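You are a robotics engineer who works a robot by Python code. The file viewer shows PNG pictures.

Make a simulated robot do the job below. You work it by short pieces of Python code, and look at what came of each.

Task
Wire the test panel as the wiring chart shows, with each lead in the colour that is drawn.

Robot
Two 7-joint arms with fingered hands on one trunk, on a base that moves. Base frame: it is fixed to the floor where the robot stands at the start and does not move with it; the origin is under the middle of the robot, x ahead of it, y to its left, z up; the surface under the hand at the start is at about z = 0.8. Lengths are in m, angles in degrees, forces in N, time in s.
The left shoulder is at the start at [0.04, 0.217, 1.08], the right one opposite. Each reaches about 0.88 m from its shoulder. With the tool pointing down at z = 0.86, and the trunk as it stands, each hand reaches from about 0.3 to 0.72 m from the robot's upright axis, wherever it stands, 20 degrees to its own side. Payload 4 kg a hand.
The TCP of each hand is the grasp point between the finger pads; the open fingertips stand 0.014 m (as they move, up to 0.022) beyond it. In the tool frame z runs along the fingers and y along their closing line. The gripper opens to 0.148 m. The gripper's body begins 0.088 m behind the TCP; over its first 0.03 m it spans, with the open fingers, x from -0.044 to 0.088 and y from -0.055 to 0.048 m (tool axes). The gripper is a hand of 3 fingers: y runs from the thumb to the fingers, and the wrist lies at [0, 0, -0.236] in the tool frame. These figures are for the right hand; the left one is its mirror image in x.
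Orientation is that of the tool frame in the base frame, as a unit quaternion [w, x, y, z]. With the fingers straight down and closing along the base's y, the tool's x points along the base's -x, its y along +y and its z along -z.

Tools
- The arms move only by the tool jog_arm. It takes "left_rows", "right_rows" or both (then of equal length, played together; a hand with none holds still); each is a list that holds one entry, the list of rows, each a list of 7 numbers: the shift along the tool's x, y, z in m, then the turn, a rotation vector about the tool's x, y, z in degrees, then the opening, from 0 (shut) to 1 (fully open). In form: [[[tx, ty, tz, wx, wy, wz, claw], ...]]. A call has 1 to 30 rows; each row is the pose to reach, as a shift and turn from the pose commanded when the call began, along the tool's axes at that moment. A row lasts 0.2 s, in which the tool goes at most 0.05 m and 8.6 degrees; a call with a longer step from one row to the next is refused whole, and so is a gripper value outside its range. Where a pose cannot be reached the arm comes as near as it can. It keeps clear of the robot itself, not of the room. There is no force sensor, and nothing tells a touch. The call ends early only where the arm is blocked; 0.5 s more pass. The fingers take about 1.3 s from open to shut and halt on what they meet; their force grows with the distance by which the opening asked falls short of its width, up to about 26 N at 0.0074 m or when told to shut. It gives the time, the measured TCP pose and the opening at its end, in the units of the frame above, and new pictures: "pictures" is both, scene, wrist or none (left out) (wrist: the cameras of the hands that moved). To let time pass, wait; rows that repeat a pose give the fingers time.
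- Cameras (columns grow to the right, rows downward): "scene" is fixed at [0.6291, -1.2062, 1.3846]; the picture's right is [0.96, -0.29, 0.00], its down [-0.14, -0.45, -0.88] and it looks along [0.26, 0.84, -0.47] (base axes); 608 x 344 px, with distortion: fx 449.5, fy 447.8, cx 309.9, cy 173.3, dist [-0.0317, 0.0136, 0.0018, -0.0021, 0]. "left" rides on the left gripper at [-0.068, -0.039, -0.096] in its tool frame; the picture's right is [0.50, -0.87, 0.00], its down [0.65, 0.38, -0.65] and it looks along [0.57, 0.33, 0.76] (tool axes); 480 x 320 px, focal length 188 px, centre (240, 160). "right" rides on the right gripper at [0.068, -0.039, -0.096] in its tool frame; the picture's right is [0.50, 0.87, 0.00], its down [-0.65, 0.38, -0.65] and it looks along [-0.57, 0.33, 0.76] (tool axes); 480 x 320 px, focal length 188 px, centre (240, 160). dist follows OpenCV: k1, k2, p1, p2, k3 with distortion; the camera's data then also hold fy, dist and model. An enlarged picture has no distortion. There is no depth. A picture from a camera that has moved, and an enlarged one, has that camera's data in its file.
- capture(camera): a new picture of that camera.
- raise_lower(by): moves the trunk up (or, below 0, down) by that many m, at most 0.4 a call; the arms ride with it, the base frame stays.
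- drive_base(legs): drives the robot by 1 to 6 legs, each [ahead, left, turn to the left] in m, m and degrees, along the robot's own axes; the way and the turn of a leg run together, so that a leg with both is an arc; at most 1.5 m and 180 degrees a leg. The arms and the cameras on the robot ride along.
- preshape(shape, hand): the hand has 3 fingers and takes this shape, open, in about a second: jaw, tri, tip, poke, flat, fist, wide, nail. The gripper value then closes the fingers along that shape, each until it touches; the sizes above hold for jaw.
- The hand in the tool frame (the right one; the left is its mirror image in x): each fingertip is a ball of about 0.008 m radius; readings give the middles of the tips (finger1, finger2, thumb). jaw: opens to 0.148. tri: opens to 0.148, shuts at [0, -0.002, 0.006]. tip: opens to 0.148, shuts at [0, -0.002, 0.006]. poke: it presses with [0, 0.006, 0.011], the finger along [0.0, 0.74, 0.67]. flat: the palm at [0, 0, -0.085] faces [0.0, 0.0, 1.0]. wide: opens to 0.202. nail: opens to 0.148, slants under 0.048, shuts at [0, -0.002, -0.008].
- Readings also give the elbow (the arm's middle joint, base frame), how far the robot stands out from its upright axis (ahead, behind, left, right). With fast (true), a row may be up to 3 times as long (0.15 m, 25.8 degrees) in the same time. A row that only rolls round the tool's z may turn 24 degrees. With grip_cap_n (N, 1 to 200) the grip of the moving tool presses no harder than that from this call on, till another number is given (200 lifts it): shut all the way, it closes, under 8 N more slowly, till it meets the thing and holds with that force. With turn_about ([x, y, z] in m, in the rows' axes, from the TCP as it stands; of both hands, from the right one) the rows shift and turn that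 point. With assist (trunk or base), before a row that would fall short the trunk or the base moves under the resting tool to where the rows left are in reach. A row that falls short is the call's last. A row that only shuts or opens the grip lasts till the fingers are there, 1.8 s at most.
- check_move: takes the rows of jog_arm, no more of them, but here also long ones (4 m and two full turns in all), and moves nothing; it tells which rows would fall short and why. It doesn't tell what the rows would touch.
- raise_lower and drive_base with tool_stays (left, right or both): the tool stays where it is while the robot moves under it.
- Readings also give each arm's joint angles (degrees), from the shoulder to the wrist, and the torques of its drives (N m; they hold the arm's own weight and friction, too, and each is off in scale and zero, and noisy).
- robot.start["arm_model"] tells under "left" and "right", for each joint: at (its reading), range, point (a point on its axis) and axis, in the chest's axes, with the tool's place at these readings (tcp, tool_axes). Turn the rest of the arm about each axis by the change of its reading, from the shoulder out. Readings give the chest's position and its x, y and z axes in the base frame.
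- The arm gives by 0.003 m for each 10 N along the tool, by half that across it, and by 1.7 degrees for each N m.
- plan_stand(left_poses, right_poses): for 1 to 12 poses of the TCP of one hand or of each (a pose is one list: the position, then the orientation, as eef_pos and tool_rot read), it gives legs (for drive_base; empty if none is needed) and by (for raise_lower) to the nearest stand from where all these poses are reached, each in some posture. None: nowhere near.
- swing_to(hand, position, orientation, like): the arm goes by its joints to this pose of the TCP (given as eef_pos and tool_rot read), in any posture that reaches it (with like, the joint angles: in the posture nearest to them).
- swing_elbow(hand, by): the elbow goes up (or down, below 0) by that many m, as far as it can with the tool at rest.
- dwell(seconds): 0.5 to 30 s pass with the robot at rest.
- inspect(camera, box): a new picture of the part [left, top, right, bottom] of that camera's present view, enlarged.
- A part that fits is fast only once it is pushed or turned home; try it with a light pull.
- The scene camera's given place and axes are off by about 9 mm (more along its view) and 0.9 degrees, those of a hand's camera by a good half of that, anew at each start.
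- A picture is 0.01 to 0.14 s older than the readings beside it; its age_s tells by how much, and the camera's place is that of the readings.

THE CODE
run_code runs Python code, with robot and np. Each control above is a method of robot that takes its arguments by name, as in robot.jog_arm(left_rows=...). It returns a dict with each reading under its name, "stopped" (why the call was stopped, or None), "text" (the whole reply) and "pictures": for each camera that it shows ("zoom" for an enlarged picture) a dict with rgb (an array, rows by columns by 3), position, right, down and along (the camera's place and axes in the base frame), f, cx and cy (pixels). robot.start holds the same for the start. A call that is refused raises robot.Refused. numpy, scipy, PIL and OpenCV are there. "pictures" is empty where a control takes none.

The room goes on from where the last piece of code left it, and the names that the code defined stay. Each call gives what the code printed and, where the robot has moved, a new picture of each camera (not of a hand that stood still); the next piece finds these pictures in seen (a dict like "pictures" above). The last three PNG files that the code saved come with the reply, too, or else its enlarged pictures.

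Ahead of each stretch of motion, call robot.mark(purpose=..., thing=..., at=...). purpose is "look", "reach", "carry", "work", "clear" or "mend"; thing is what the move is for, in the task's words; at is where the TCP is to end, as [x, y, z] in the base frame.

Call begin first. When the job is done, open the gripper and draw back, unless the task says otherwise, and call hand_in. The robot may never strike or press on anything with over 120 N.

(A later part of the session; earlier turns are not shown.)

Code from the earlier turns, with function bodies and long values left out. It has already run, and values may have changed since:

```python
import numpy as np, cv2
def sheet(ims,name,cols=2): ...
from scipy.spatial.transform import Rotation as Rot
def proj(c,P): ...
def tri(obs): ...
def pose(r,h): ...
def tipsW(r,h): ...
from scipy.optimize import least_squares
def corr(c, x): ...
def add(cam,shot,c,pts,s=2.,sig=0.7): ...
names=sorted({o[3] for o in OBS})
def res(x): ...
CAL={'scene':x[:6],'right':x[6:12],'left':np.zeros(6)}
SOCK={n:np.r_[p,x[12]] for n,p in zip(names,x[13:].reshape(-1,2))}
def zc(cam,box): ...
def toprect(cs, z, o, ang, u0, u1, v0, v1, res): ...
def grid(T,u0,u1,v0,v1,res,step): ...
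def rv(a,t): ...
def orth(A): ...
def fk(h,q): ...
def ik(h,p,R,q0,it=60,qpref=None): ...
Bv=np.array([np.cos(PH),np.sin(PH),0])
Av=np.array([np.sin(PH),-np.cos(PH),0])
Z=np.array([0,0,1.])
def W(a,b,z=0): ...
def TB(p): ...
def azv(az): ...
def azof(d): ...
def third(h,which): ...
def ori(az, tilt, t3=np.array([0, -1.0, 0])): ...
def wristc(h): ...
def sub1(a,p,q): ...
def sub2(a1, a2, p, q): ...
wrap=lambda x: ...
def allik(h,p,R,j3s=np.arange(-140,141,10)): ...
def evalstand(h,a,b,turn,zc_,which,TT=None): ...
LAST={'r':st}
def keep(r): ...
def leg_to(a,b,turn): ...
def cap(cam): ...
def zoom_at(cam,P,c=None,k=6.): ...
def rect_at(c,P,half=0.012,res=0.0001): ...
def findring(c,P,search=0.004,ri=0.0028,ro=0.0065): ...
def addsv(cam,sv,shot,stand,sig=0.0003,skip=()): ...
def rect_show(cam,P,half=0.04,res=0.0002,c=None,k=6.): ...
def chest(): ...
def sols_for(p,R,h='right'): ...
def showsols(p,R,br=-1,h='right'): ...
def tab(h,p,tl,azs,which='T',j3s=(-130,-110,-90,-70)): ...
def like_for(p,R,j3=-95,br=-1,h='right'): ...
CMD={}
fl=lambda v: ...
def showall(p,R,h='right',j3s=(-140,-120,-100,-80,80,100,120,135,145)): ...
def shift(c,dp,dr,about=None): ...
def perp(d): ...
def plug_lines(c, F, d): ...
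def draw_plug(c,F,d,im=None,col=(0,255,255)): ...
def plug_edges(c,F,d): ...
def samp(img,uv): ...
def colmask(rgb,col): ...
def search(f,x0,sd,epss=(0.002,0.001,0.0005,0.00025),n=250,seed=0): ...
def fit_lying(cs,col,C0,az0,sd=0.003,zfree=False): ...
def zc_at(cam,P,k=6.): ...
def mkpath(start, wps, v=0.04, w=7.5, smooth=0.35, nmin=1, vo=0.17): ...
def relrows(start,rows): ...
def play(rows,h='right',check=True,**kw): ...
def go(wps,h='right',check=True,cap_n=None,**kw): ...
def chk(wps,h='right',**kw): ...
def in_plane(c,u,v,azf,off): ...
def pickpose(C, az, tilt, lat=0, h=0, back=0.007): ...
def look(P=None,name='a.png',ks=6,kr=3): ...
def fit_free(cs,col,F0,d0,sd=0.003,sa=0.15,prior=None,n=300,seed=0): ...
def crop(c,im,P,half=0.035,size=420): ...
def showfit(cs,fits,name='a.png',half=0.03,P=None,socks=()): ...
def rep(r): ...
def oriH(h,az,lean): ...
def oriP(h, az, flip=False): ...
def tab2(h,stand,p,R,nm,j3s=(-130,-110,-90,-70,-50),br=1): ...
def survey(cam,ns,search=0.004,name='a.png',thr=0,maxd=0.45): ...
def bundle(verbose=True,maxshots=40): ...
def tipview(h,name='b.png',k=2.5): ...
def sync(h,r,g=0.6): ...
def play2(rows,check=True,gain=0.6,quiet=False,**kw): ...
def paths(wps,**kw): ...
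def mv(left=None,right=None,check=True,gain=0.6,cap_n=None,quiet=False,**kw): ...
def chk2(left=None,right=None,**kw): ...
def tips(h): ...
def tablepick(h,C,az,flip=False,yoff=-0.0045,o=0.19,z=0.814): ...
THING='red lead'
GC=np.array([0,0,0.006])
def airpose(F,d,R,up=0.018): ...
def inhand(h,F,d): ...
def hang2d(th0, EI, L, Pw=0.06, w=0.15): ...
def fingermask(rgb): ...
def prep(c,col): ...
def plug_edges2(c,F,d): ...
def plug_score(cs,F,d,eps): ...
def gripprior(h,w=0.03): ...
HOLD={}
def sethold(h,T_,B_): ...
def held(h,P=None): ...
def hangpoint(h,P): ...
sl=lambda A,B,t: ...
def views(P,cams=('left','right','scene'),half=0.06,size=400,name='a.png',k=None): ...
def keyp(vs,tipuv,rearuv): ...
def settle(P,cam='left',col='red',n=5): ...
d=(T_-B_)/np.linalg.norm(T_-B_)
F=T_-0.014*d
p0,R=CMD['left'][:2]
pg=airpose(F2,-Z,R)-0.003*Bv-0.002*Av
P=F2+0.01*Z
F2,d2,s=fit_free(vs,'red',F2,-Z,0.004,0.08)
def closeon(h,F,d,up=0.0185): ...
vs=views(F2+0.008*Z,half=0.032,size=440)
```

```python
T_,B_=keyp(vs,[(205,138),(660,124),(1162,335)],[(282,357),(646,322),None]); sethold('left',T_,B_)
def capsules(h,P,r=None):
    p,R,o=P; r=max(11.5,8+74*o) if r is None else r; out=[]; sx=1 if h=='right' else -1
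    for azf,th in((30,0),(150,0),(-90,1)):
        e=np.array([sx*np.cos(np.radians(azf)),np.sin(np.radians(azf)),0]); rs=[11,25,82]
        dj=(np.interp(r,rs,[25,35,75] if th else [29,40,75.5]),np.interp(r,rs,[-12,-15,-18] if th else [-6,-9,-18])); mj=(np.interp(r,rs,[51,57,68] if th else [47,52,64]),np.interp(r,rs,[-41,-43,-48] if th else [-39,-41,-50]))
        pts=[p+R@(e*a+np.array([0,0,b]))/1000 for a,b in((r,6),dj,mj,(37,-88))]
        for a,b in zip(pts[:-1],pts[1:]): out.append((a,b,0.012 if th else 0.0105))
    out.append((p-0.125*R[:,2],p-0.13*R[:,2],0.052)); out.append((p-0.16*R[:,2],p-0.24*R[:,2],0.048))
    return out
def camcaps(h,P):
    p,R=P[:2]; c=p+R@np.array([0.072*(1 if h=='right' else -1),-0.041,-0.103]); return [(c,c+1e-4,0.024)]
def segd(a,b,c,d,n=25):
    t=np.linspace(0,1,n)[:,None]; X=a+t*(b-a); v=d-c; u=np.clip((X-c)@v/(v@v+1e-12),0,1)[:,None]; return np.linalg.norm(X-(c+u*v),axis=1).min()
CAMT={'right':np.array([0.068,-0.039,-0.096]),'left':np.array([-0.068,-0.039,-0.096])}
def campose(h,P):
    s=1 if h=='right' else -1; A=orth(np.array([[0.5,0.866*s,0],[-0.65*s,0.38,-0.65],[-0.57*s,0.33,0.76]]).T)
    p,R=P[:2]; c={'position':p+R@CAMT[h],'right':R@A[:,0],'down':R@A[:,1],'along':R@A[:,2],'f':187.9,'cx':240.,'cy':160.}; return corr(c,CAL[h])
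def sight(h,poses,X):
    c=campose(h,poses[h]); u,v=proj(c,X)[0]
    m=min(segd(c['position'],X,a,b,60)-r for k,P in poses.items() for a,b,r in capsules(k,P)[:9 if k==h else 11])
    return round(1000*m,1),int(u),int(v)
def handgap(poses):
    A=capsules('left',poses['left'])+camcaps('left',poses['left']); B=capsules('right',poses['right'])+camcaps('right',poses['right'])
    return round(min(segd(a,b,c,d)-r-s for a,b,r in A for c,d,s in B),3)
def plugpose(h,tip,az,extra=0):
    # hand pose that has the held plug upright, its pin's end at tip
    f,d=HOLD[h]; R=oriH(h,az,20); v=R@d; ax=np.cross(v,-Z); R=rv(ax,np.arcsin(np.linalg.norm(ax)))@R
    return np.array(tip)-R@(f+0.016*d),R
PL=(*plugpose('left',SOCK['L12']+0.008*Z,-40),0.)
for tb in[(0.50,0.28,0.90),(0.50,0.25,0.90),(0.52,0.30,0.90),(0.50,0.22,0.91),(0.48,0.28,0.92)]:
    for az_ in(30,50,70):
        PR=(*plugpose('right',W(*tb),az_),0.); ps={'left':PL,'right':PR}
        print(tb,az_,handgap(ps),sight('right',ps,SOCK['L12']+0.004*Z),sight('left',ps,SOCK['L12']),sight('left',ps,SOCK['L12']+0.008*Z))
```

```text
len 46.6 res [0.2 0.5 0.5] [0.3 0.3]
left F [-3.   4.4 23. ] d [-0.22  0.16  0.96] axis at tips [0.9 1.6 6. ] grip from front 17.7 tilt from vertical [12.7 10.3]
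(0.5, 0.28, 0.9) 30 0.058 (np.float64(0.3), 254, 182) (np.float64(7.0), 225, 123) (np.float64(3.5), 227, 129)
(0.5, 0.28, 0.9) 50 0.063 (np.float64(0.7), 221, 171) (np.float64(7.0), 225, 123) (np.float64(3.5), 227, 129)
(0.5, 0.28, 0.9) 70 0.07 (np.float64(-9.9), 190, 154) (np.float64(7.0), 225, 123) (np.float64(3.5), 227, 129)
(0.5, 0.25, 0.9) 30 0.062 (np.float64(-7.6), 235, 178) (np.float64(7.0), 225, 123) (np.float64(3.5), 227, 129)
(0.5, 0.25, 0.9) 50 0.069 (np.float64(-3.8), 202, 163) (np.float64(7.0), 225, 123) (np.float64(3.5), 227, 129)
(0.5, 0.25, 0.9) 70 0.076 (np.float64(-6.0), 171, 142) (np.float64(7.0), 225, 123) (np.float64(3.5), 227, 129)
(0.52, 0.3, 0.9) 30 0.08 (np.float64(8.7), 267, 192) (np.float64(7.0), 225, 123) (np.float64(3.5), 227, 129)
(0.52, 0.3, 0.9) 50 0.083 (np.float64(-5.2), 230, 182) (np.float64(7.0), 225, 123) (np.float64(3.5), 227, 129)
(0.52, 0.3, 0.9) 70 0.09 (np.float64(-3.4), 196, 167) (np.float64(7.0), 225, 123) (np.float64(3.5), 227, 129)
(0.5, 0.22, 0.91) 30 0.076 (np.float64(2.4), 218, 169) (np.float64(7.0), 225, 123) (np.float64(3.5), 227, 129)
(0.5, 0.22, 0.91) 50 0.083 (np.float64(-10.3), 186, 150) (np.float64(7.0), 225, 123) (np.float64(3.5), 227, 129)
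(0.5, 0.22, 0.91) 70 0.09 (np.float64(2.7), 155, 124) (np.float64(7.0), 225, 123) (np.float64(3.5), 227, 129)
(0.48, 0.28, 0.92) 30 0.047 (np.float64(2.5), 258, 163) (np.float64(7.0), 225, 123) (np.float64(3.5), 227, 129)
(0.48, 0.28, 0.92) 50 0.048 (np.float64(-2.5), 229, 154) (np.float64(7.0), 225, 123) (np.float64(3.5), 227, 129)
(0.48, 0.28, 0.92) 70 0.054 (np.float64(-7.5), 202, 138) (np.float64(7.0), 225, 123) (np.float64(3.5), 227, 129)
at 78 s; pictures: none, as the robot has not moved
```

```python
def helper(h,Pmain,X,nxt,azs,zs=(0.90,0.93),holding=True,chord=0.185,R0=None,top=5,da=(-.06,.2),db=(-.10,.06)):
    o='left' if h=='right' else 'right'; sg=1 if h=='right' else -1; out=[]; cm=campose(o,Pmain)['position']; r1=(X-cm)/np.linalg.norm(X-cm)
    for a in np.arange(da[0],da[1],0.02):
        for b in np.arange(db[0],db[1],0.02):
            for z in zs:
                tip=np.r_[(nxt+sg*a*Av+b*Bv)[:2],z]
                if not(0.11<np.linalg.norm(tip-X-0.008*Z)<chord) or (tip-X)@Av*sg<0.05: continue
                for az_ in azs:
                    P=(*plugpose(h,tip,az_),0. if holding else 0.3); ps={o:Pmain,h:P}; m,u,v=sight(h,ps,X+0.004*Z)
                    if m<3 or not(20<u<460 and 20<v<300): continue
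                    c=campose(h,P)['position']; r2=(X-c)/np.linalg.norm(X-c); ang=np.degrees(np.arccos(abs(r1@r2)))
                    out.append((min(m,9)+min(ang,70)/10-np.linalg.norm(tip-nxt)*40-abs(abs(az_)-40)/20,tip,az_,m,ang,P))
    out.sort(key=lambda t:-t[0]); res=[]
    for t in out[:40]:
        g=handgap({o:Pmain,h:t[5]})
        if g>0.04:
            res.append(t)
            if len(res)<=top: print(round(t[0],1),TB(t[1]).round(3),t[2],'clear',t[3],'angle',round(t[4]),'gap',g)
    return res[0][5]
PR=helper('right',PL,SOCK['L12'],SOCK['S12L'],(25,40,55))
```

```text
13.2 [0.478 0.325 0.9  ] 40 clear 10.2 angle 88 gap 0.054
12.3 [0.498 0.325 0.9  ] 40 clear 8.7 angle 86 gap 0.069
12.2 [0.498 0.305 0.9  ] 25 clear 9.7 angle 87 gap 0.062
11.5 [0.518 0.305 0.9  ] 25 clear 12.2 angle 85 gap 0.079
11.3 [0.498 0.285 0.9  ] 25 clear 8.0 angle 87 gap 0.057
at 78 s; pictures: none, as the robot has not moved
```

```python
def report(ps):
    g=[handgap({'left':a,'right':b}) for a,b in zip(ps['left'],ps['right'])]; ch=[np.linalg.norm(a[0]-b[0]) for a,b in zip(ps['left'],ps['right'])]
    print('rows',len(g),'min gap',min(g),'chord',round(min(ch),3),round(max(ch),3)); return min(g),max(ch)
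L=[(PL[0]+0.035*Z-0.015*Bv,PL[1],0.),PL]
Rr=[(W(0.49,0.24,1.08),sl(CMD['right'][1],PR[1],.6),0.),PR]
ps=paths({'left':L,'right':Rr},v=0.035,smooth=1.0); g,ch=report(ps); assert g>0.02 and ch<0.235
robot.mark(purpose='carry',thing='red lead to LEFT MOTOR +12',at=fl(PL[0]))
r=play2(ps); print(tips('left'),tips('right'))
REG={}
def register(cam,search=0.004,thr=4.2,name=None,store=True):
    sv=survey(cam,[n for n in names if n not in USED],search,name,thr)
    if not sv: REG.pop(cam,None); return sv
    zz={n:corr(o[0],CAL[cam]) for n,o in sv.items()}
    def res(x):
        r=[]
        for n,o in sv.items():
            c=shift(zz[n],x[:3],x[3:]); r+=list((proj(c,SOCK[n])[0]-o[1])/c['f']*((SOCK[n]-c['position'])@c['along'])/0.00025)
        return np.r_[r,x[:3]/0.001,x[3:]/0.003]
    s=least_squares(res,np.zeros(6),x_scale=0.001,loss='cauchy',f_scale=2.0); REG[cam]=(s.x,LAST['r']['t']); print('  reg',np.round(s.x*1000,1),'worst',np.abs(s.fun).max().round(1))
    return sv
USED=set()
def views(P,cams=('left','right','scene'),half=0.06,size=400,name='a.png',socks=()):
    out=[]
    for cam in cams:
        c=cap(cam); dist=(P-c['position'])@c['along']; kk=float(np.clip(c['rgb'].shape[0]/(2*half*c['f']/max(dist,0.02)),1,6))
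        z=zoom_at(cam,P,c,kk)
        if z is None: print(cam,'does not see it'); continue
        z=corr(z,CAL[cam])
        if cam in REG and REG[cam][1]==LAST['r']['t']: z=shift(z,REG[cam][0][:3],REG[cam][0][3:])
        q=crop(z,z['rgb'],P,half,size); q['cam']=cam; out.append(q)
    if name: sheet([q['rgb'] for q in out],name,cols=len(out))
    return out
svl=register('left'); svr=register('right')
X=SOCK['L12']; vs=views(X+0.012*Z,half=0.025,name=None); showfit(vs,[held('left')],half=0.025,P=X+0.012*Z,socks=[X])
```

```text
rows 11 min gap 0.054 chord 0.14 0.216
L t 80.9 [0.3504 0.2833 0.9043] err [-0.8  0.3 -0.3] [ 0.  -0.1 -0.2] gap 0.0096 q [74, 30, -75, 87, -140, 97, 44]
R t 80.9 [0.4805 0.3256 0.9405] err [-0.1  1.1  1.8] [-0.1 -0.1 -0. ] gap 0.0088 q [84, 11, -84, 67, -128, 89, 50]
[[-9.4, 4.8, 5.3], [10.8, 5.7, 4.1], [0.0, -11.1, 4.2]] [[9.5, 3.9, 5.4], [-9.9, 5.9, 4.8], [0.0, -11.4, 5.3]]
left {'D3': (-3.0, 1.6), 'D5': (-3.4, 1.7), 'D6': (-4.0, 1.6), 'D9': (-4.0, 1.6), 'L0': (-3.0, 1.9), 'L12': (-2.6, 1.0), 'LSIG': (-2.4, 1.9)}
  reg [ 0.  -2.1  1.1 -0.1  0.1  0.9] worst 2.1
right {'5V': (-0.1, 0.6), 'D5': (0.1, 0.5), 'D6': (0.1, 0.5), 'GND': (-0.1, 0.6), 'L0': (-0.0, 0.8), 'L12': (-0.1, 0.6), 'S0L': (-0.1, 0.6), 'SDA': (0.1, 0.6)}
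  reg [-0.4 -0.1 -0.2 -0.4  0.9  0.8] worst 0.5
at 81 s; pictures: scene, right, left, a.png
```

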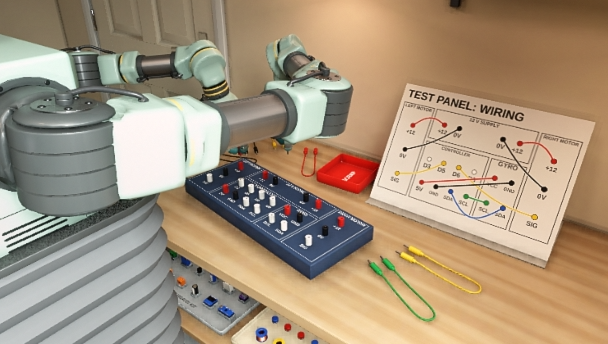

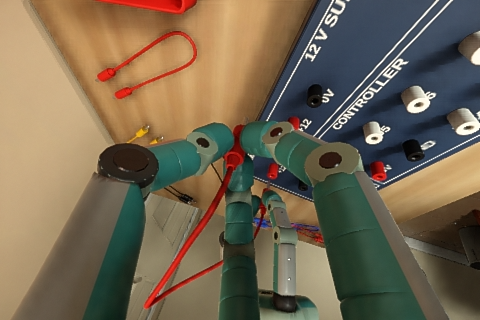

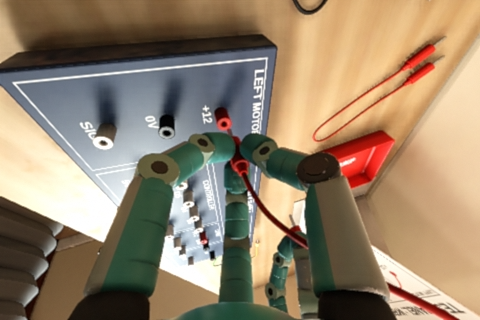

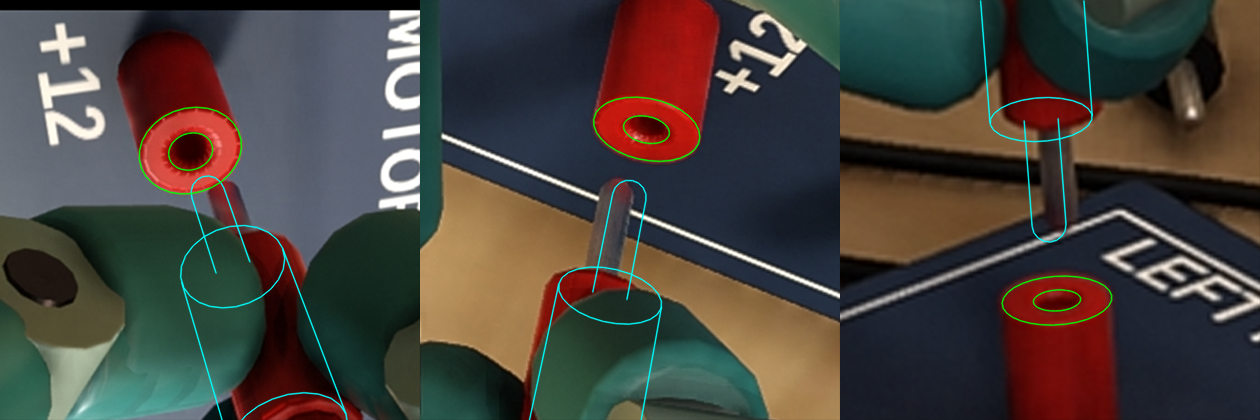

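```python
def tipof(vs,uvs):
    T_,e=tri([(c,uv[0]%c['rgb'].shape[1]+.5,uv[1]+.5) for c,uv in zip(vs,uvs) if uv]); print('res',np.round(1000*np.array(e),1)); return T_
tb3=lambda v:np.round(1000*np.array([v@Av,v@Bv,v[2]]),1)
T_=tipof(vs,[(224,195),(616,194),(1058,220)]); print('tip end - socket',tb3(T_-0.002*Z-X))
def pin_score(cs,F,d,eps):
    sc=0
    for c in cs:
        P,N,K=plug_edges2(c,F,d); e=np.where(K==1,min(eps,0.0008),eps)[:,None]; ui=proj(c,P-e*N); uo=proj(c,P+e*N)
        dg=np.sqrt(np.linalg.norm(samp(c['g'],ui)-samp(c['g'],uo),axis=1)); mi=samp(c['m'],ui); mo=samp(c['m'],uo); oi=samp(c['o'],ui); oo=samp(c['o'],uo)
        vis=(1-oi)*(1-oo); near=((P-F)@d>-0.008)
        sc+=np.sum(np.where(K==1,vis*(dg-0.7)*1.5,np.where(near,vis*(0.5*(dg-0.7)+0.6*(mi-mo)),0)))/len(P)
    return sc
def fit_pin(cs,col,F0,d0,sd=0.0016,sa=0.03,seed=0):
    for c in cs: prep(c,col)
    e,f=perp(d0)
    def un(x):
        d=d0+x[3]*e+x[4]*f; d/=np.linalg.norm(d); return F0+x[:3]+0.008*(d0-d),d
    x,s=search(lambda x,eps:pin_score(cs,*un(x),eps)-0.002*np.sum((x[:3]/sd)**2)-0.002*np.sum((x[3:]/sa)**2),np.zeros(5),[sd]*3+[sa]*2,epss=(0.001,0.0006,0.0004,0.00025),n=300,seed=seed)
    return (*un(x),s)
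for seed in(0,1):
    F,d,s=fit_pin(vs,'red',*held('left'),seed=seed); print(tb3(F+0.016*d-X),np.degrees([d@Av,d@Bv]).round(1),s)
F_,d_,s=fit_pin(vs[:2],'red',*held('left')); print('2 cams',tb3(F_+0.016*d_-X),np.degrees([d_@Av,d_@Bv]).round(1),s)
showfit(vs,[(F,d)],half=0.025,P=X+0.012*Z,socks=[X])
```

```text
res [2.3 3.8 3. ]
tip end - socket [4.  1.9 8.5]
[-0.1  2.   8.8] [1.1 0.9] 1.5800068474443776
[-0.2  2.   8.8] [0.3 0.5] 1.5909514756256349
2 cams [0.  2.1 8.6] [1.  1.3] 0.9679672108087132
at 81 s; pictures: a.png
```

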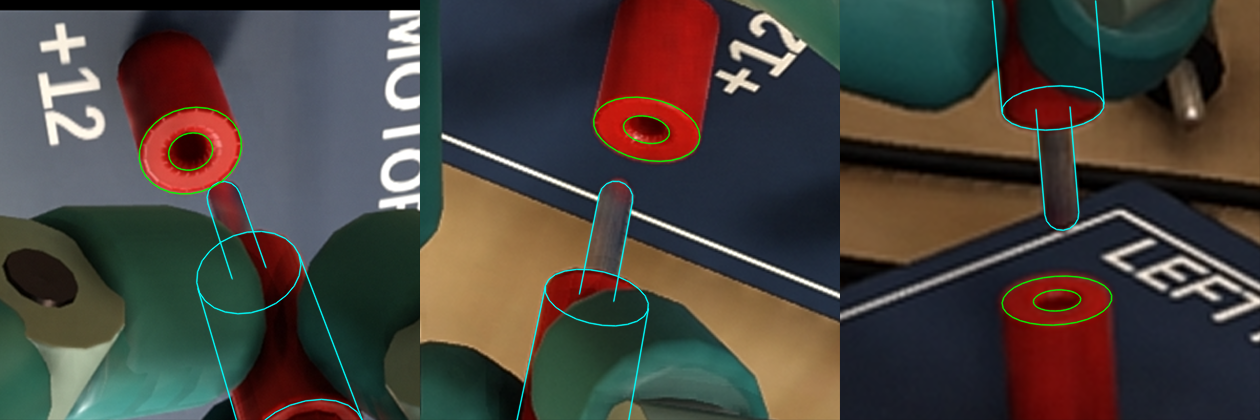

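```python
def insert(h,X,F,d,extra=0.002):
    p,R,o=CMD[h]; tip=F+0.016*d; ax=np.cross(d,-Z); an=np.arcsin(np.linalg.norm(ax)); Q=rv(ax,an) if an>np.radians(2.0) else np.eye(3)
    R1=Q@R; p1=np.r_[X[:2],tip[2]]+Q@(p-tip); H=tip[2]-X[2]
    steps=[H*0.35,H*0.75,H+0.002,H+0.007,H+0.012,H+0.016,H+0.016+extra]
    robot.mark(purpose='work',thing=THING+' plug into its socket',at=fl(p1-steps[-1]*Z))
    r=play2({h:[(p1-s*Z,R1,o) for s in steps]},gain=0); print(tips(h),r[h+'_joint torques'][:4]); return r
print(LAST['r']['left_joint torques'][:4])
r=insert('left',X,F,d)
svr=register('right'); svl=register('left')
vs=views(X+0.006*Z,half=0.025,name=None); showfit(vs,[(X,-Z)],half=0.025,P=X+0.006*Z,socks=[])
```

```text
[16.81, 0.13, 6.16, 1.84]
L t 82.6 [0.3524 0.2806 0.8835] err [ 1.5 -0.6  5.8] [ 0.1 -0.4 -0.1] gap 0.01 q [71, 30, -75, 86, -141, 95, 45]
[[-9.4, 4.8, 5.3], [10.8, 5.7, 4.1], [0.0, -11.1, 4.2]] [11.92, 0.26, 2.92, 1.1]
right {'5V': (-0.6, -0.7), 'D5': (-0.2, -0.7), 'D6': (-0.2, -0.7), 'GND': (-0.5, -0.7), 'L0': (-0.7, -0.4), 'S0L': (-0.4, -0.5), 'SDA': (-0.2, -0.6)}
  reg [ 0.3  0.3 -0.4 -0.4 -0.2  0.8] worst 0.8
left {'D3': (-0.9, -0.1), 'D5': (-0.8, -0.1), 'D6': (-0.7, -0.2), 'D9': (-0.5, -0.3), 'LSIG': (-0.9, 0.1), 'SCL': (-0.9, -0.1)}
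  reg [ 0.5 -0.5  0.2  0.3  0.7  0.7] worst 0.5
at 83 s; pictures: scene, left, a.png
```

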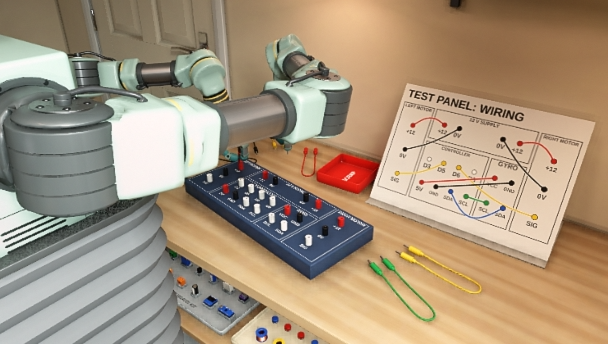

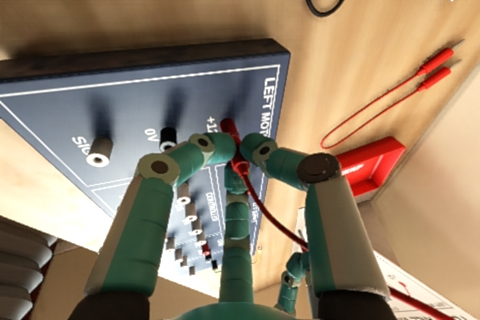

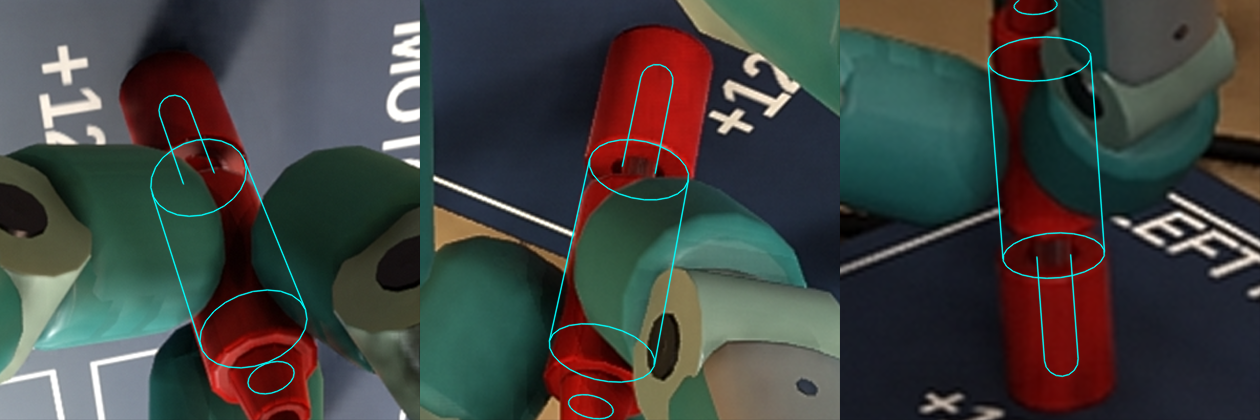

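```python
p,R,o=CMD['left']
r=play2({'left':[(p-s*Z,R,o) for s in(0.003,0.006)]},gain=0); print(tips('left'),r['left_joint torques'][:4])
svr=register('right'); svl=register('left')
vs=views(X+0.006*Z,half=0.025,name=None); showfit(vs,[(X,-Z)],half=0.025,P=X+0.006*Z,socks=[])
```

```text
L t 83.5 [0.3531 0.2817 0.8784] err [2.2 0.5 6.7] [ 0.1 -0.4 -0.1] gap 0.0107 q [71, 30, -75, 86, -141, 94, 45]
[[-9.4, 4.8, 5.3], [10.8, 5.7, 4.1], [0.4, -11.4, 4.1]] [10.52, 0.84, 2.6, 1.28]
right {'5V': (-0.7, -0.8), 'D5': (-0.3, -0.7), 'D6': (-0.2, -0.8), 'GND': (-0.5, -0.8), 'L0': (-0.8, -0.5), 'S0L': (-0.5, -0.5), 'SDA': (-0.3, -0.7)}
  reg [ 0.3  0.3 -0.5 -0.3 -0.2  0.5] worst 0.8
left {'D3': (-1.9, 0.6), 'D5': (-1.9, 0.7), 'D6': (-1.8, 0.6), 'LSIG': (-2.0, 0.7)}
  reg [ 0.6 -1.8  0.1 -0.1  0.3  0. ] worst 1.8
at 84 s; pictures: scene, left, a.png
```

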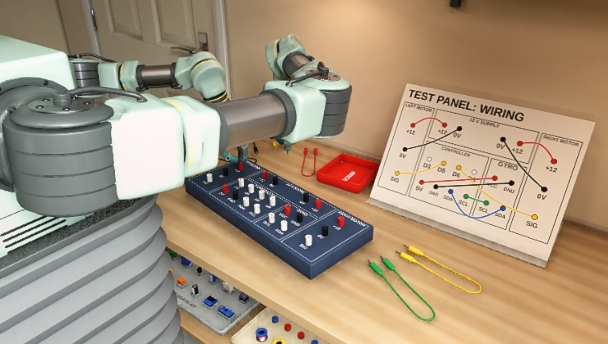

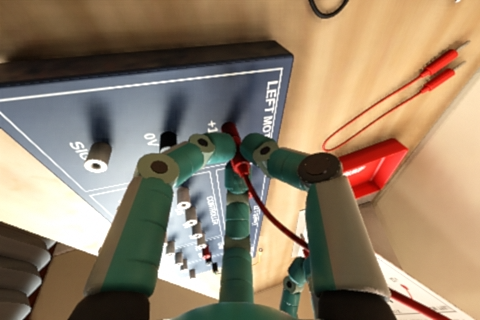

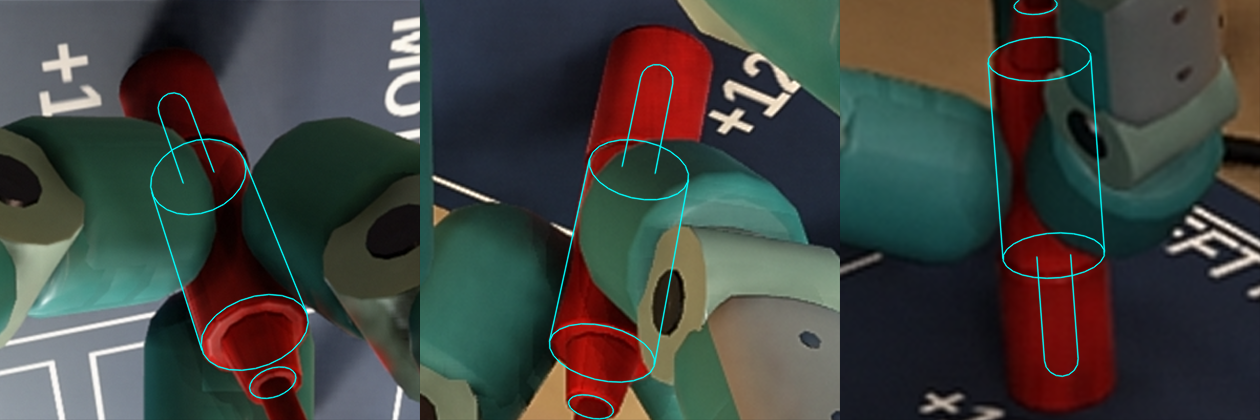

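```python
USED.add('L12')
def plugcaps(): return [(SOCK[n]-0.015*Z,SOCK[n]+0.03*Z,0.0065) for n in USED]
def sight(h,poses,X):
    c=campose(h,poses[h]); u,v=proj(c,X)[0]
    caps=[t for k,P in poses.items() for t in capsules(k,P)[:9 if k==h else 11]]+plugcaps()
    return round(1000*min(segd(c['position'],X,a,b,60)-r for a,b,r in caps),1),int(u),int(v)
def obstgap(h,P,skip=()):
    obs=[(SOCK[n]-0.015*Z,SOCK[n]+(0.03 if n in USED else -0.0045)*Z,0.0065) for n in names if n not in skip and np.linalg.norm(SOCK[n]-P[0])<0.16]
    return round(1000*min([segd(a,b,c,d,8)-r-s for a,b,r in capsules(h,P)+camcaps(h,P) for c,d,s in obs]+[1]),1)
def watcher(h,Pmain,X,near,azs,zs=(0.93,0.96),o=0.19,lean=20,top=3,da=(0.10,0.22),db=(-.12,.08)):
    oth='left' if h=='right' else 'right'; sg=1 if h=='right' else -1; out=[]; cm=campose(oth,Pmain)['position']; r1=(X-cm)/np.linalg.norm(X-cm)
    for a in np.arange(da[0],da[1],0.02):
        for b in np.arange(db[0],db[1],0.02):
            for z in zs:
                p=np.r_[(X+sg*a*Av+b*Bv)[:2],z]
                for az_ in azs:
                    P=(p,oriH(h,az_,lean),o); ps={oth:Pmain,h:P}; m,u,v=sight(h,ps,X+0.004*Z)
                    if m<3 or not(20<u<460 and 20<v<300): continue
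                    c=campose(h,P)['position']; r2=(X-c)/np.linalg.norm(X-c); ang=np.degrees(np.arccos(abs(r1@r2)))
                    out.append((min(m,9)+min(ang,70)/10-np.linalg.norm(p-near[0])*40-np.degrees(Rot.from_matrix(P[1]@near[1].T).magnitude())/15,p,az_,m,ang,P))
    out.sort(key=lambda t:-t[0]); res=[]
    for t in out[:30]:
        g=handgap({oth:Pmain,h:t[5]})
        if g>0.04 and obstgap(h,t[5])>15:
            res.append(t)
            if len(res)<=top: print(round(t[0],1),TB(t[1]).round(3),t[2],'clear',t[3],'angle',round(t[4]),'gap',g)
    return res[0][5]
def letgo(h,back=0.0075,o=0.24):
    p,R,_=CMD[h]; robot.mark(purpose='clear',thing=THING,at=fl(p+0.05*Z))
    play2({h:[(p+0.5*back*Z,R,0.),(p+back*Z,R,0.),(p+back*Z,R,o)]},gain=0); print(tips(h))
    p,R,_=CMD[h]; low=R@third(h,'F'); low[2]=0; low/=np.linalg.norm(low)
    return (p-0.035*R[:,2]+0.012*low,R,o)
X=SOCK['S12L']; PR=(*plugpose('right',X+0.010*Z,40),0.)
up=letgo('left')
PW=watcher('left',PR,X,(up[0]-0.03*Av-0.02*Bv,up[1]),(-25,-40,-55))
ps=paths({'left':[up,PW],'right':[(CMD['right'][0]-0.005*Av,CMD['right'][1],0.),(PR[0]+0.02*Z+0.01*Av,PR[1],0.),PR]},v=0.018,smooth=0.6); g,ch=report(ps); assert g>0.02
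print([obstgap('left',P) for P in ps['left']],[obstgap('right',P) for P in ps['right']])
```

```text
L t 85.5 [0.3526 0.2819 0.8779] err [ 1.7  0.7 -1.3] [-0.  -0.2 -0.1] gap 0.035 q [71, 30, -75, 86, -141, 95, 45]
[[-22.0, 13.4, 5.6], [21.9, 12.7, 6.4], [0.5, -24.7, 6.0]]
13.6 [0.258 0.245 0.93 ] -40 clear 9.5 angle 82 gap 0.093
12.8 [0.238 0.245 0.93 ] -40 clear 9.9 angle 80 gap 0.112
12.7 [0.278 0.245 0.93 ] -40 clear 7.4 angle 83 gap 0.074
rows 8 min gap 0.049 chord 0.14 0.189
[np.float64(5.1), np.float64(7.9), np.float64(15.4), np.float64(23.5), np.float64(35.9), np.float64(50.9), np.float64(67.1), np.float64(76.3)] [np.float64(68.2), np.float64(63.0), np.float64(57.9), np.float64(53.6), np.float64(49.8), np.float64(43.1), np.float64(33.8), np.float64(28.3)]
at 86 s; pictures: scene, left
```

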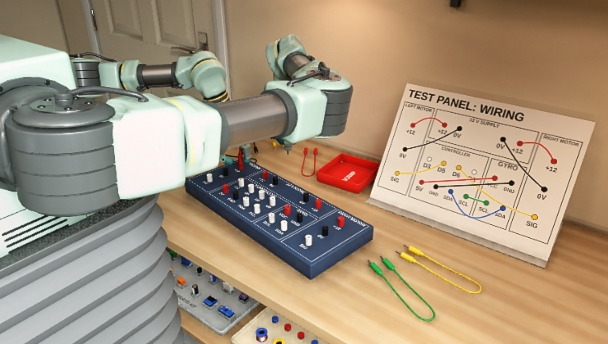

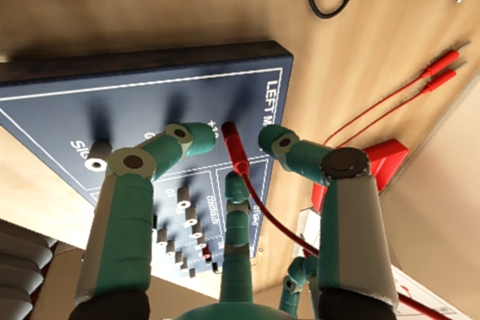

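```python
def awayfrom(h,up,dist=0.025,rise=0.015):
    low=up[1]@third(h,'F'); low[2]=0; low/=np.linalg.norm(low); return (up[0]+dist*low+rise*Z,up[1],up[2])
ps=paths({'left':[up,awayfrom('left',up),PW],'right':[(CMD['right'][0]-0.005*Av,CMD['right'][1],0.),(PR[0]+0.02*Z+0.01*Av,PR[1],0.),PR]},v=0.018,smooth=0.6); g,ch=report(ps); assert g>0.02
robot.mark(purpose='carry',thing='red lead to 12 V SUPPLY +12 (left)',at=fl(PR[0]))
r=play2(ps); print(tips('right'))
def aim(h,X,col,sd=0.002,sa=0.06,cams=('left','right','scene'),init=None):
    for c in('left','right'): register(c)
    vs=views(X+0.013*Z,cams,half=0.026,size=420,name=None); F0,d0=init or held(h)
    fits=[fit_pin(vs,col,F0,d0,sd,sa,seed) for seed in(0,1)]; F,d,s=max(fits,key=lambda t:t[2])
    for F_,d_,s_ in fits: print('tip-socket',tb3(F_+0.016*d_-X),'tilt',np.degrees([d_@Av,d_@Bv]).round(1),round(s_,2))
    showfit(vs,[(F,d)],half=0.026,P=X+0.013*Z,socks=[X]); return F,d,vs
F,d,vs=aim('right',X,'red')
```

```text
rows 9 min gap 0.05 chord 0.14 0.189
L t 88.0 [0.2583 0.2453 0.9319] err [0.4 0.6 1.9] [-0.   0.1 -0.2] gap 0.0275 q [71, 47, -69, 100, -133, 94, 41]
R t 88.0 [0.4409 0.2835 0.9054] err [ 0.3 -1.  -0.4] [-0.1 -0.2 -0. ] gap 0.0084 q [79, 9, -84, 75, -135, 89, 60]
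[[9.5, 3.9, 5.4], [-10.7, 4.9, 6.1], [0.0, -11.4, 5.3]]
left {'5V': (-1.4, 0.2), 'D3': (-1.0, -0.0), 'D5': (-0.9, 0.2), 'D6': (-1.0, 0.0), 'GND': (-1.5, 0.0), 'L0': (-1.4, 0.4), 'LSIG': (-1.4, 0.5), 'S0L': (-0.5, 0.4), 'S12L': (-0.6, 0.0), 'SCL': (-1.4, 0.4), 'SDA': (-1.3, 0.3)}
  reg [ 0.6 -0.9  0.3 -0.6  2.4  0.8] worst 1.2
right {'5V': (-1.7, -1.6), 'D5': (-1.1, -1.4), 'D6': (-1.0, -1.4), 'GND': (-1.5, -1.6), 'L0': (-2.2, -1.1), 'S12L': (-1.7, -0.8)}
  reg [ 1.1  0.  -0.8 -0.6 -0.5  0.4] worst 1.1
tip-socket [-0.7  3.2  7.9] tilt [-1.7  3.6] 1.27
tip-socket [-0.7  3.3  7.8] tilt [-2.   4.1] 1.3
at 88 s; pictures: scene, right, left, a.png
```

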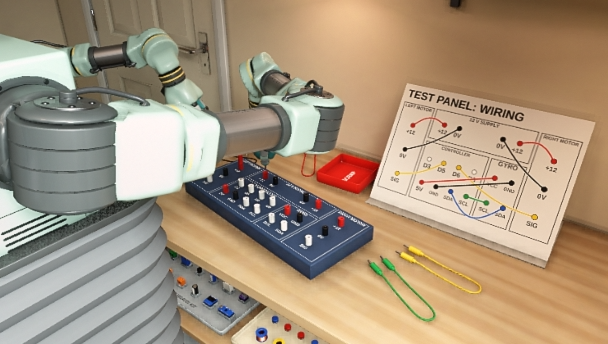

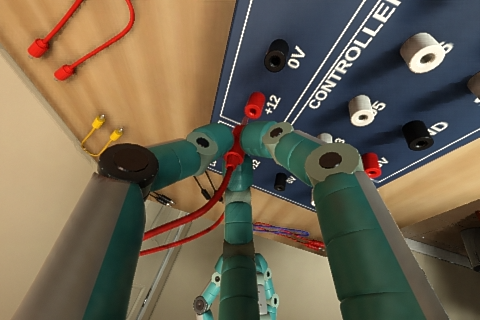

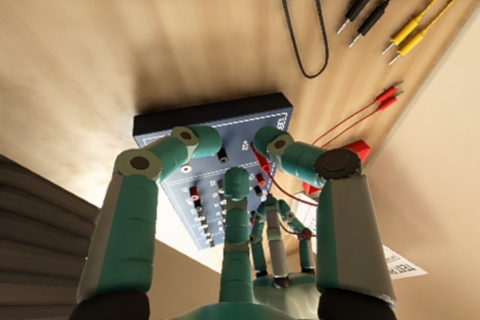

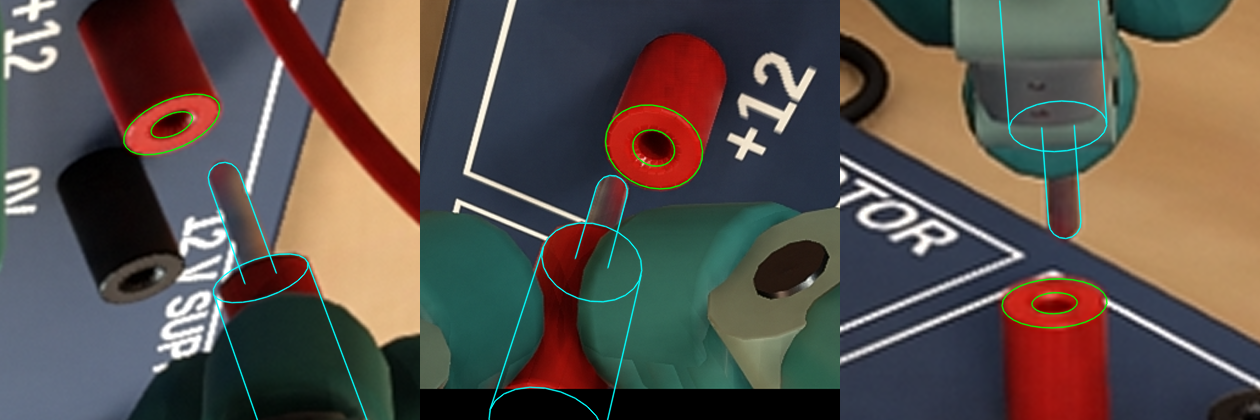

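```python
def insert(h,X,F,d,extra=0.008):
    p,R,o=CMD[h]; tip=F+0.016*d; ax=np.cross(d,-Z); an=np.arcsin(np.linalg.norm(ax)); Q=rv(ax,min(an,np.radians(8))) if an>np.radians(2.0) else np.eye(3)
    R1=Q@R; p1=np.r_[X[:2],tip[2]]+Q@(p-tip); H=tip[2]-X[2]
    steps=[H*0.3,H*0.7,H+0.002,H+0.007,H+0.012,H+0.017,H+0.016+0.6*extra,H+0.016+extra]
    robot.mark(purpose='work',thing=THING+': push the plug home',at=fl(p1-steps[-1]*Z)); t0=LAST['r'][h+'_joint torques'][0]
    r=play2({h:[(p1-s*Z,R1,o) for s in steps]},gain=0); print(tips(h),'shoulder torque drop %.1f'%(t0-r[h+'_joint torques'][0])); return r
def seated(ns,cams=('left','right','scene'),reg=True,name='a.png',size=300):
    if reg:
        for c in('left','right'): register(c)
    ims=[]
    for n in ns:
        X=SOCK[n]; vs=views(X+0.012*Z,cams,half=0.028,size=size,name=None)
        row=[draw_plug(c,X,-Z) for c in vs]; row+=[np.zeros((size,size,3),np.uint8)]*(len(cams)-len(row)); cv2.putText(row[0],n,(3,14),0,0.5,(255,255,0)); ims+=row
    sheet(ims,name,cols=len(cams))
r=insert('right',X,F,d); USED.add('S12L'); seated(['S12L'],size=360)
```

```text
R t 90.2 [0.4393 0.2836 0.8803] err [-0.8  0.1  6.3] [ 0.4 -0.1  0. ] gap 0.0101 q [78, 6, -85, 67, -132, 89, 55]
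[[9.5, 4.7, 4.6], [-10.6, 4.7, 5.2], [0.0, -11.4, 5.3]] shoulder torque drop 5.4
left {'5V': (-1.9, 1.1), 'D3': (-1.7, 0.8), 'D5': (-1.7, 1.0), 'GND': (-2.2, 0.9), 'L0': (-2.0, 1.1), 'LSIG': (-1.8, 1.1), 'SCL': (-2.5, 1.2), 'SDA': (-2.2, 1.2)}
  reg [ 0.1 -1.5  0.3 -0.8  0.6  0.1] worst 1.5
right {'D5': (-0.0, 0.9), 'D6': (-0.4, 1.0), 'GND': (-0.1, 1.5), 'L0': (1.0, 0.8), 'LSIG': (1.2, 1.0), 'S0L': (0.1, 0.0)}
  reg [ 0.3 -0.5  1.2 -1.  -0.8  1.4] worst 1.2
at 90 s; pictures: scene, right, a.png
```

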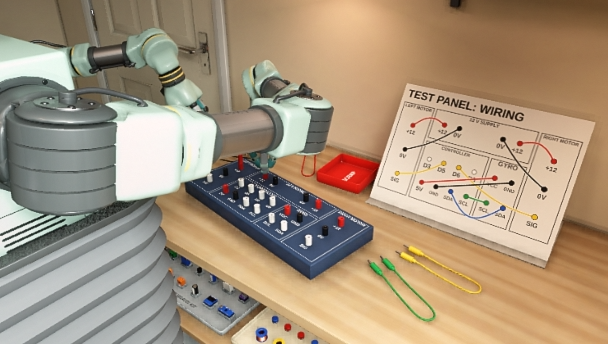

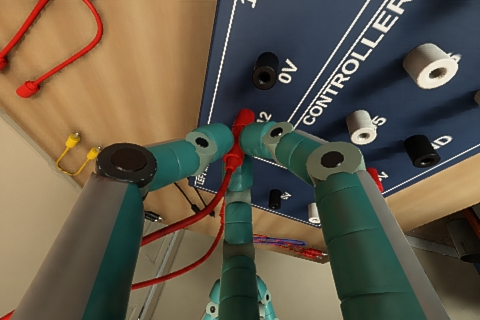

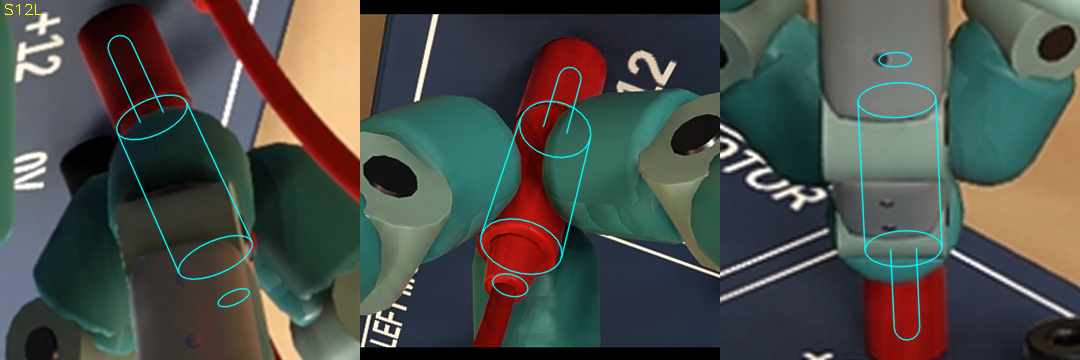

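```python
up=letgo('right')
READY_R=(W(0.53,0.13,1.04),oriH('right',40,32),0.33)
Rp=oriP('left',-67); PP=(W(0.168,0.318,0.885),Rp,0.19)
chk2([(W(0.168,0.318,0.814),Rp,0.19)])
ps=paths({'left':[PP],'right':[up,awayfrom('right',up),READY_R]},v=0.03,smooth=0.6); report(ps)
THING='black lead'; robot.mark(purpose='reach',thing=THING,at=fl(W(0.168,0.318,0.814)))
r=play2(ps)
seated(['L12','S12L'],name='b.png',size=260)
```

```text
R t 92.0 [0.4394 0.2825 0.8825] err [-0.6 -1.   1. ] [0.1 0.1 0.1] gap 0.0351 q [78, 6, -85, 68, -132, 90, 55]
[[21.8, 13.7, 6.2], [-22.8, 13.3, 5.6], [-0.1, -25.7, 6.3]]
every row is in reach
rows 10 min gap 0.094 chord 0.198 0.436
L t 94.7 [0.1692 0.3205 0.8849] err [ 1.2  2.5 -0.1] [-0.2  0.1 -0.1] gap 0.0279 q [80, 31, -83, 50, -130, 104, 10]
R t 94.7 [0.5298 0.1288 1.0388] err [-0.2 -1.2 -1.2] [-0.1  0.  -0.1] gap 0.0492 q [86, 35, -76, 133, -142, 100, 86]
left {'L0': (-1.9, 0.8), 'LSIG': (-2.0, 0.6)}
  reg [ 0.2 -0.6  0.2 -1.1 -0.5  0.4] worst 0.9
right {'5V': (-1.6, 1.2), 'D3': (-1.5, 1.2), 'D5': (-1.5, 1.3), 'D6': (-1.4, 1.3), 'LSIG': (-1.7, 1.0), 'SCL': (-1.4, 1.2), 'SDA': (-1.4, 1.2)}
  reg [-0.1 -1.4 -0.2 -1.   0.5 -0.7] worst 1.4
at 95 s; pictures: scene, right, left, b.png
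```

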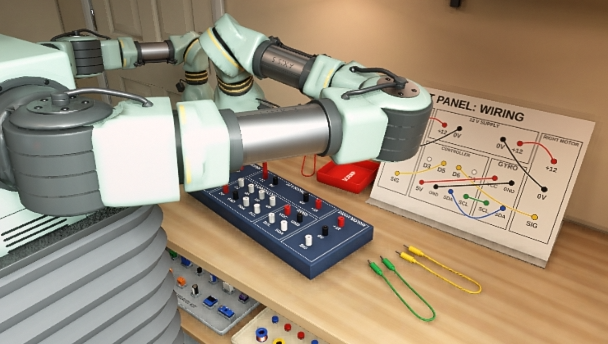

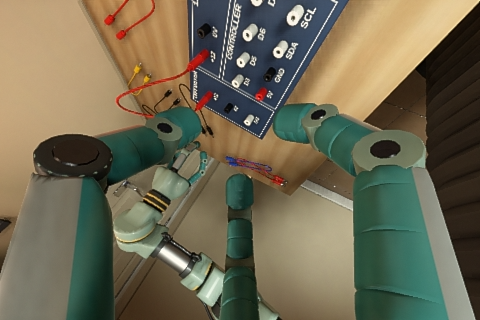

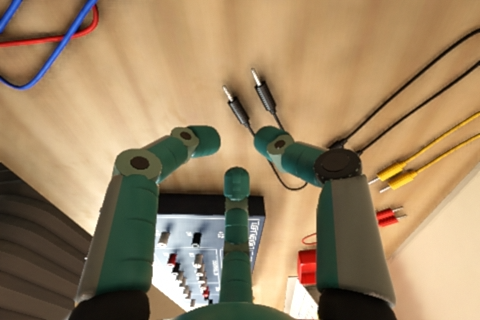

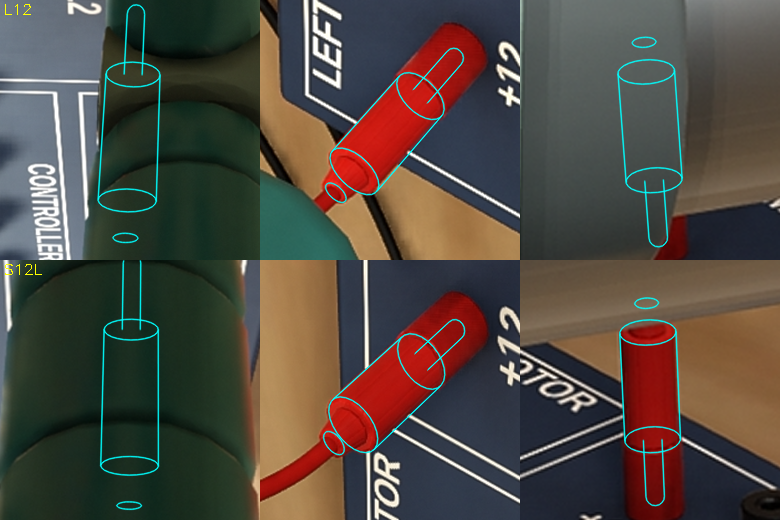

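```python
def locate(h,col,guesses,az0,name='a.png',sd=0.004):
    P=np.mean([W(*g,0.806) for g in guesses],0); vs=views(P,(h,),half=0.045,size=520,name=None); out=[]
    if h in REG and REG[h][1]==LAST['r']['t']: print('(registered view)')
    for g in guesses:
        C,az,s=fit_lying(vs,col,W(*g,0.806),az0,sd); print(TB(C),round(az,1),round(s,2)); out.append((C,az))
    showfit(vs,[(C+0.013*azv(az),azv(az)) for C,az in out],name,0.045,P); return out
REG.clear(); pl=locate('left','black',[(0.153,0.347),(0.165,0.319)],-67)
```

```text
[0.1574 0.3503 0.806 ] -65.5 0.07
[0.1693 0.323  0.806 ] -65.6 0.08
at 95 s; pictures: a.png
```

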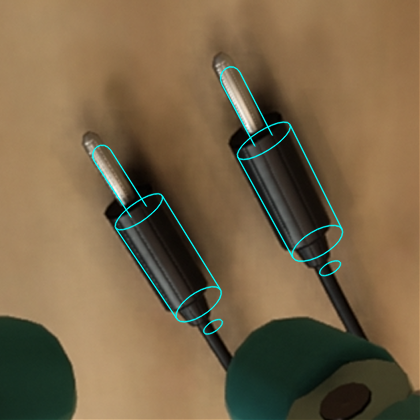

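```python
_cm=colmask
def colmask(rgb,col):
    if col!='black': return _cm(rgb,col)
    x=cv2.GaussianBlur(rgb.astype(np.float32),(0,0),1.0); sm=lambda v:np.clip(v,0,1); mx=x.max(2); ch=mx-x.min(2)
    return sm((105-mx)/30)*sm((30-ch)/12)*sm((14-(x[...,2]-x[...,0]))/6)*sm((10-(x[...,1]-x[...,0]))/5)
def edge_score(cs,F,d,eps):
    sc=0
    for c in cs:
        P,N,K=plug_edges2(c,F,d); e=np.where(K==1,min(eps,0.001),eps)[:,None]; ui=proj(c,P-e*N); uo=proj(c,P+e*N)
        dg=np.sqrt(np.linalg.norm(samp(c['g'],ui)-samp(c['g'],uo),axis=1)); dm=samp(c['m'],ui)-samp(c['m'],uo); vis=(1-samp(c['o'],ui))*(1-samp(c['o'],uo))
        ends=np.zeros(len(P)); ends[44:74]=1
        sc+=np.sum((1+ends)*vis*np.where(K==0,0.8*dm+0.4*(dg-.6),0.7*(dg-.6)))/len(P)
    return sc
def fit_lying(cs,col,C0,az0,sd=0.003,zfree=False):
    for c in cs: prep(c,col)
    def un(x):
        d=azv(x[2]); return np.array([x[0],x[1],x[3]])+0.013*d,d
    x,s=search(lambda x,e:edge_score(cs,*un(x),e),[C0[0],C0[1],az0,C0[2]],[sd,sd,6,0.002 if zfree else 0],n=300)
    return np.array([x[0],x[1],x[3]]),x[2],s
def fit_free(cs,col,F0,d0,sd=0.003,sa=0.1,prior=None,n=300,seed=0):
    for c in cs: prep(c,col)
    d0=np.array(d0)/np.linalg.norm(d0); e,f=perp(d0)
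    def un(x):
        d=d0+x[3]*e+x[4]*f; d/=np.linalg.norm(d); return F0+x[:3]+0.008*(d-d0),d
    def sc(x,eps):
        F,d=un(x); return edge_score(cs,F,d,eps)-(prior(F,d) if prior else 0)
    x,s=search(sc,np.zeros(5),[sd]*3+[sa]*2,n=n,seed=seed)
    return (*un(x),s)
pl=locate('left','black',[(0.153,0.347),(0.165,0.319)],-67)
```

```text
[0.155  0.3484 0.806 ] -67.8 1.02
[0.1664 0.3211 0.806 ] -67.0 0.94
at 95 s; pictures: a.png
```

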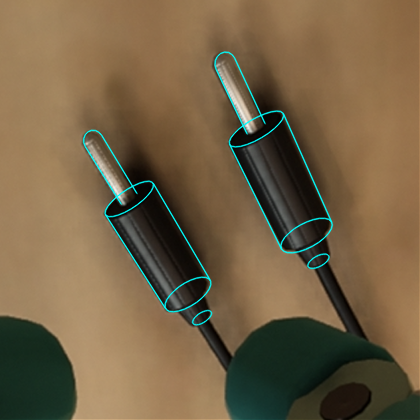

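```python
def shaped(start,rows,wt=(0.75,1,1,1,0.75)):
    wt=np.array(wt)/np.sum(wt); k=len(wt)-1; seq=[start]*k+list(rows)+[rows[-1]]*k; out=[]
    for i in range(len(rows)+k):
        s=seq[i:i+k+1]; out.append((sum(w*t[0] for w,t in zip(wt,s)),Rot.from_matrix([t[1] for t in s]).mean(wt).as_matrix(),float(sum(w*t[2] for w,t in zip(wt,s)))))
    out[-1]=rows[-1]; return out
def tablepick(h,C,az,flip=False,yoff=-0.0055,o=0.19,z=0.8145):
    R=oriP(h,az,flip); pm,Rm=pose(LAST['r'],h); dxy=(CMD[h][0]-pm)*np.array([1,1,0]); p=np.r_[C[:2],z]-yoff*R[:,1]+dxy
    robot.mark(purpose='reach',thing=THING,at=fl(p))
    mv(**{h:[(p+0.025*Z,R,o),(p,R,o)]},v=0.022,gain=0,smooth=0.3); print(tips(h))
    play2({h:[(p,R,0.0)]},gain=0,grip_cap_n=6); print(tips(h))
    robot.mark(purpose='carry',thing=THING,at=fl(p+0.4*Z))
    play2({h:[(p+s*Z,R,0.0) for s in(0.006,0.016,0.03)]}); print(tips(h))
    t=np.array(tips(h)); ok=t[:2,1].mean()-t[2,1]>16; print('held' if ok else 'NOT HELD'); return ok
ok=tablepick('left',*pl[1],yoff=-0.0062); assert ok
HANG_L=(W(0.26,0.125,1.29),oriH('left',-40,32),0.)
R0_=CMD['left'][1]
rows=shaped(tuple(CMD['left']),mkpath(CMD['left'],[(W(0.175,0.28,1.17),sl(R0_,HANG_L[1],0.7),0.),HANG_L],v=0.04,smooth=1.0))
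rr=mkpath(CMD['right'],[(W(0.45,0.10,1.04),READY_R[1],0.33)],nmin=len(rows))
r=play2({'left':rows,'right':rr}); print(tips('left'))
P=HANG_L[0]+0.073*Av+0.023*Bv-0.26*Z; print(settle(P,'right','black')); vs=views(P,half=0.07)
```

```text
L t 96.2 [0.1683 0.313  0.8159] err [-0.1 -1.4  1.4] [0. 0. 0.] gap 0.028 q [73, 29, -82, 47, -130, 96, 12]
[[-18.8, 11.3, 6.2], [18.0, 11.1, 5.8], [-0.3, -21.8, 6.1]]
L t 97.1 [0.1697 0.3141 0.8155] err [ 1.3 -0.3  1. ] [ 0.   0.  -0.1] gap 0.0106 q [73, 29, -82, 47, -130, 96, 12]
[[-12.8, 8.3, 7.2], [13.3, 7.5, 6.9], [0.2, -15.3, 7.0]]
L t 98.3 [0.168  0.313  0.8439] err [-0.4 -1.4 -0.6] [0.  0.1 0. ] gap 0.0131 q [76, 31, -83, 50, -130, 99, 12]
[[-10.9, 6.6, 4.9], [10.3, 7.2, 4.7], [0.1, -14.7, 5.1]]
held
L t 102.6 [0.2605 0.1241 1.2893] err [ 0.5 -0.9 -0.7] [ 0.1  0.2 -0.3] gap 0.0 q [112, 52, -58, 109, -116, 126, 41]
R t 102.6 [0.4503 0.1003 1.0422] err [0.3 0.3 2.2] [-0.2  0.1 -0.1] gap 0.0492 q [89, 20, -79, 131, -148, 107, 96]
[[-6.6, 4.1, 5.6], [6.2, 3.7, 6.6], [-0.3, -6.1, 7.5]]
3
at 103 s; pictures: scene, right, left, a.png
```

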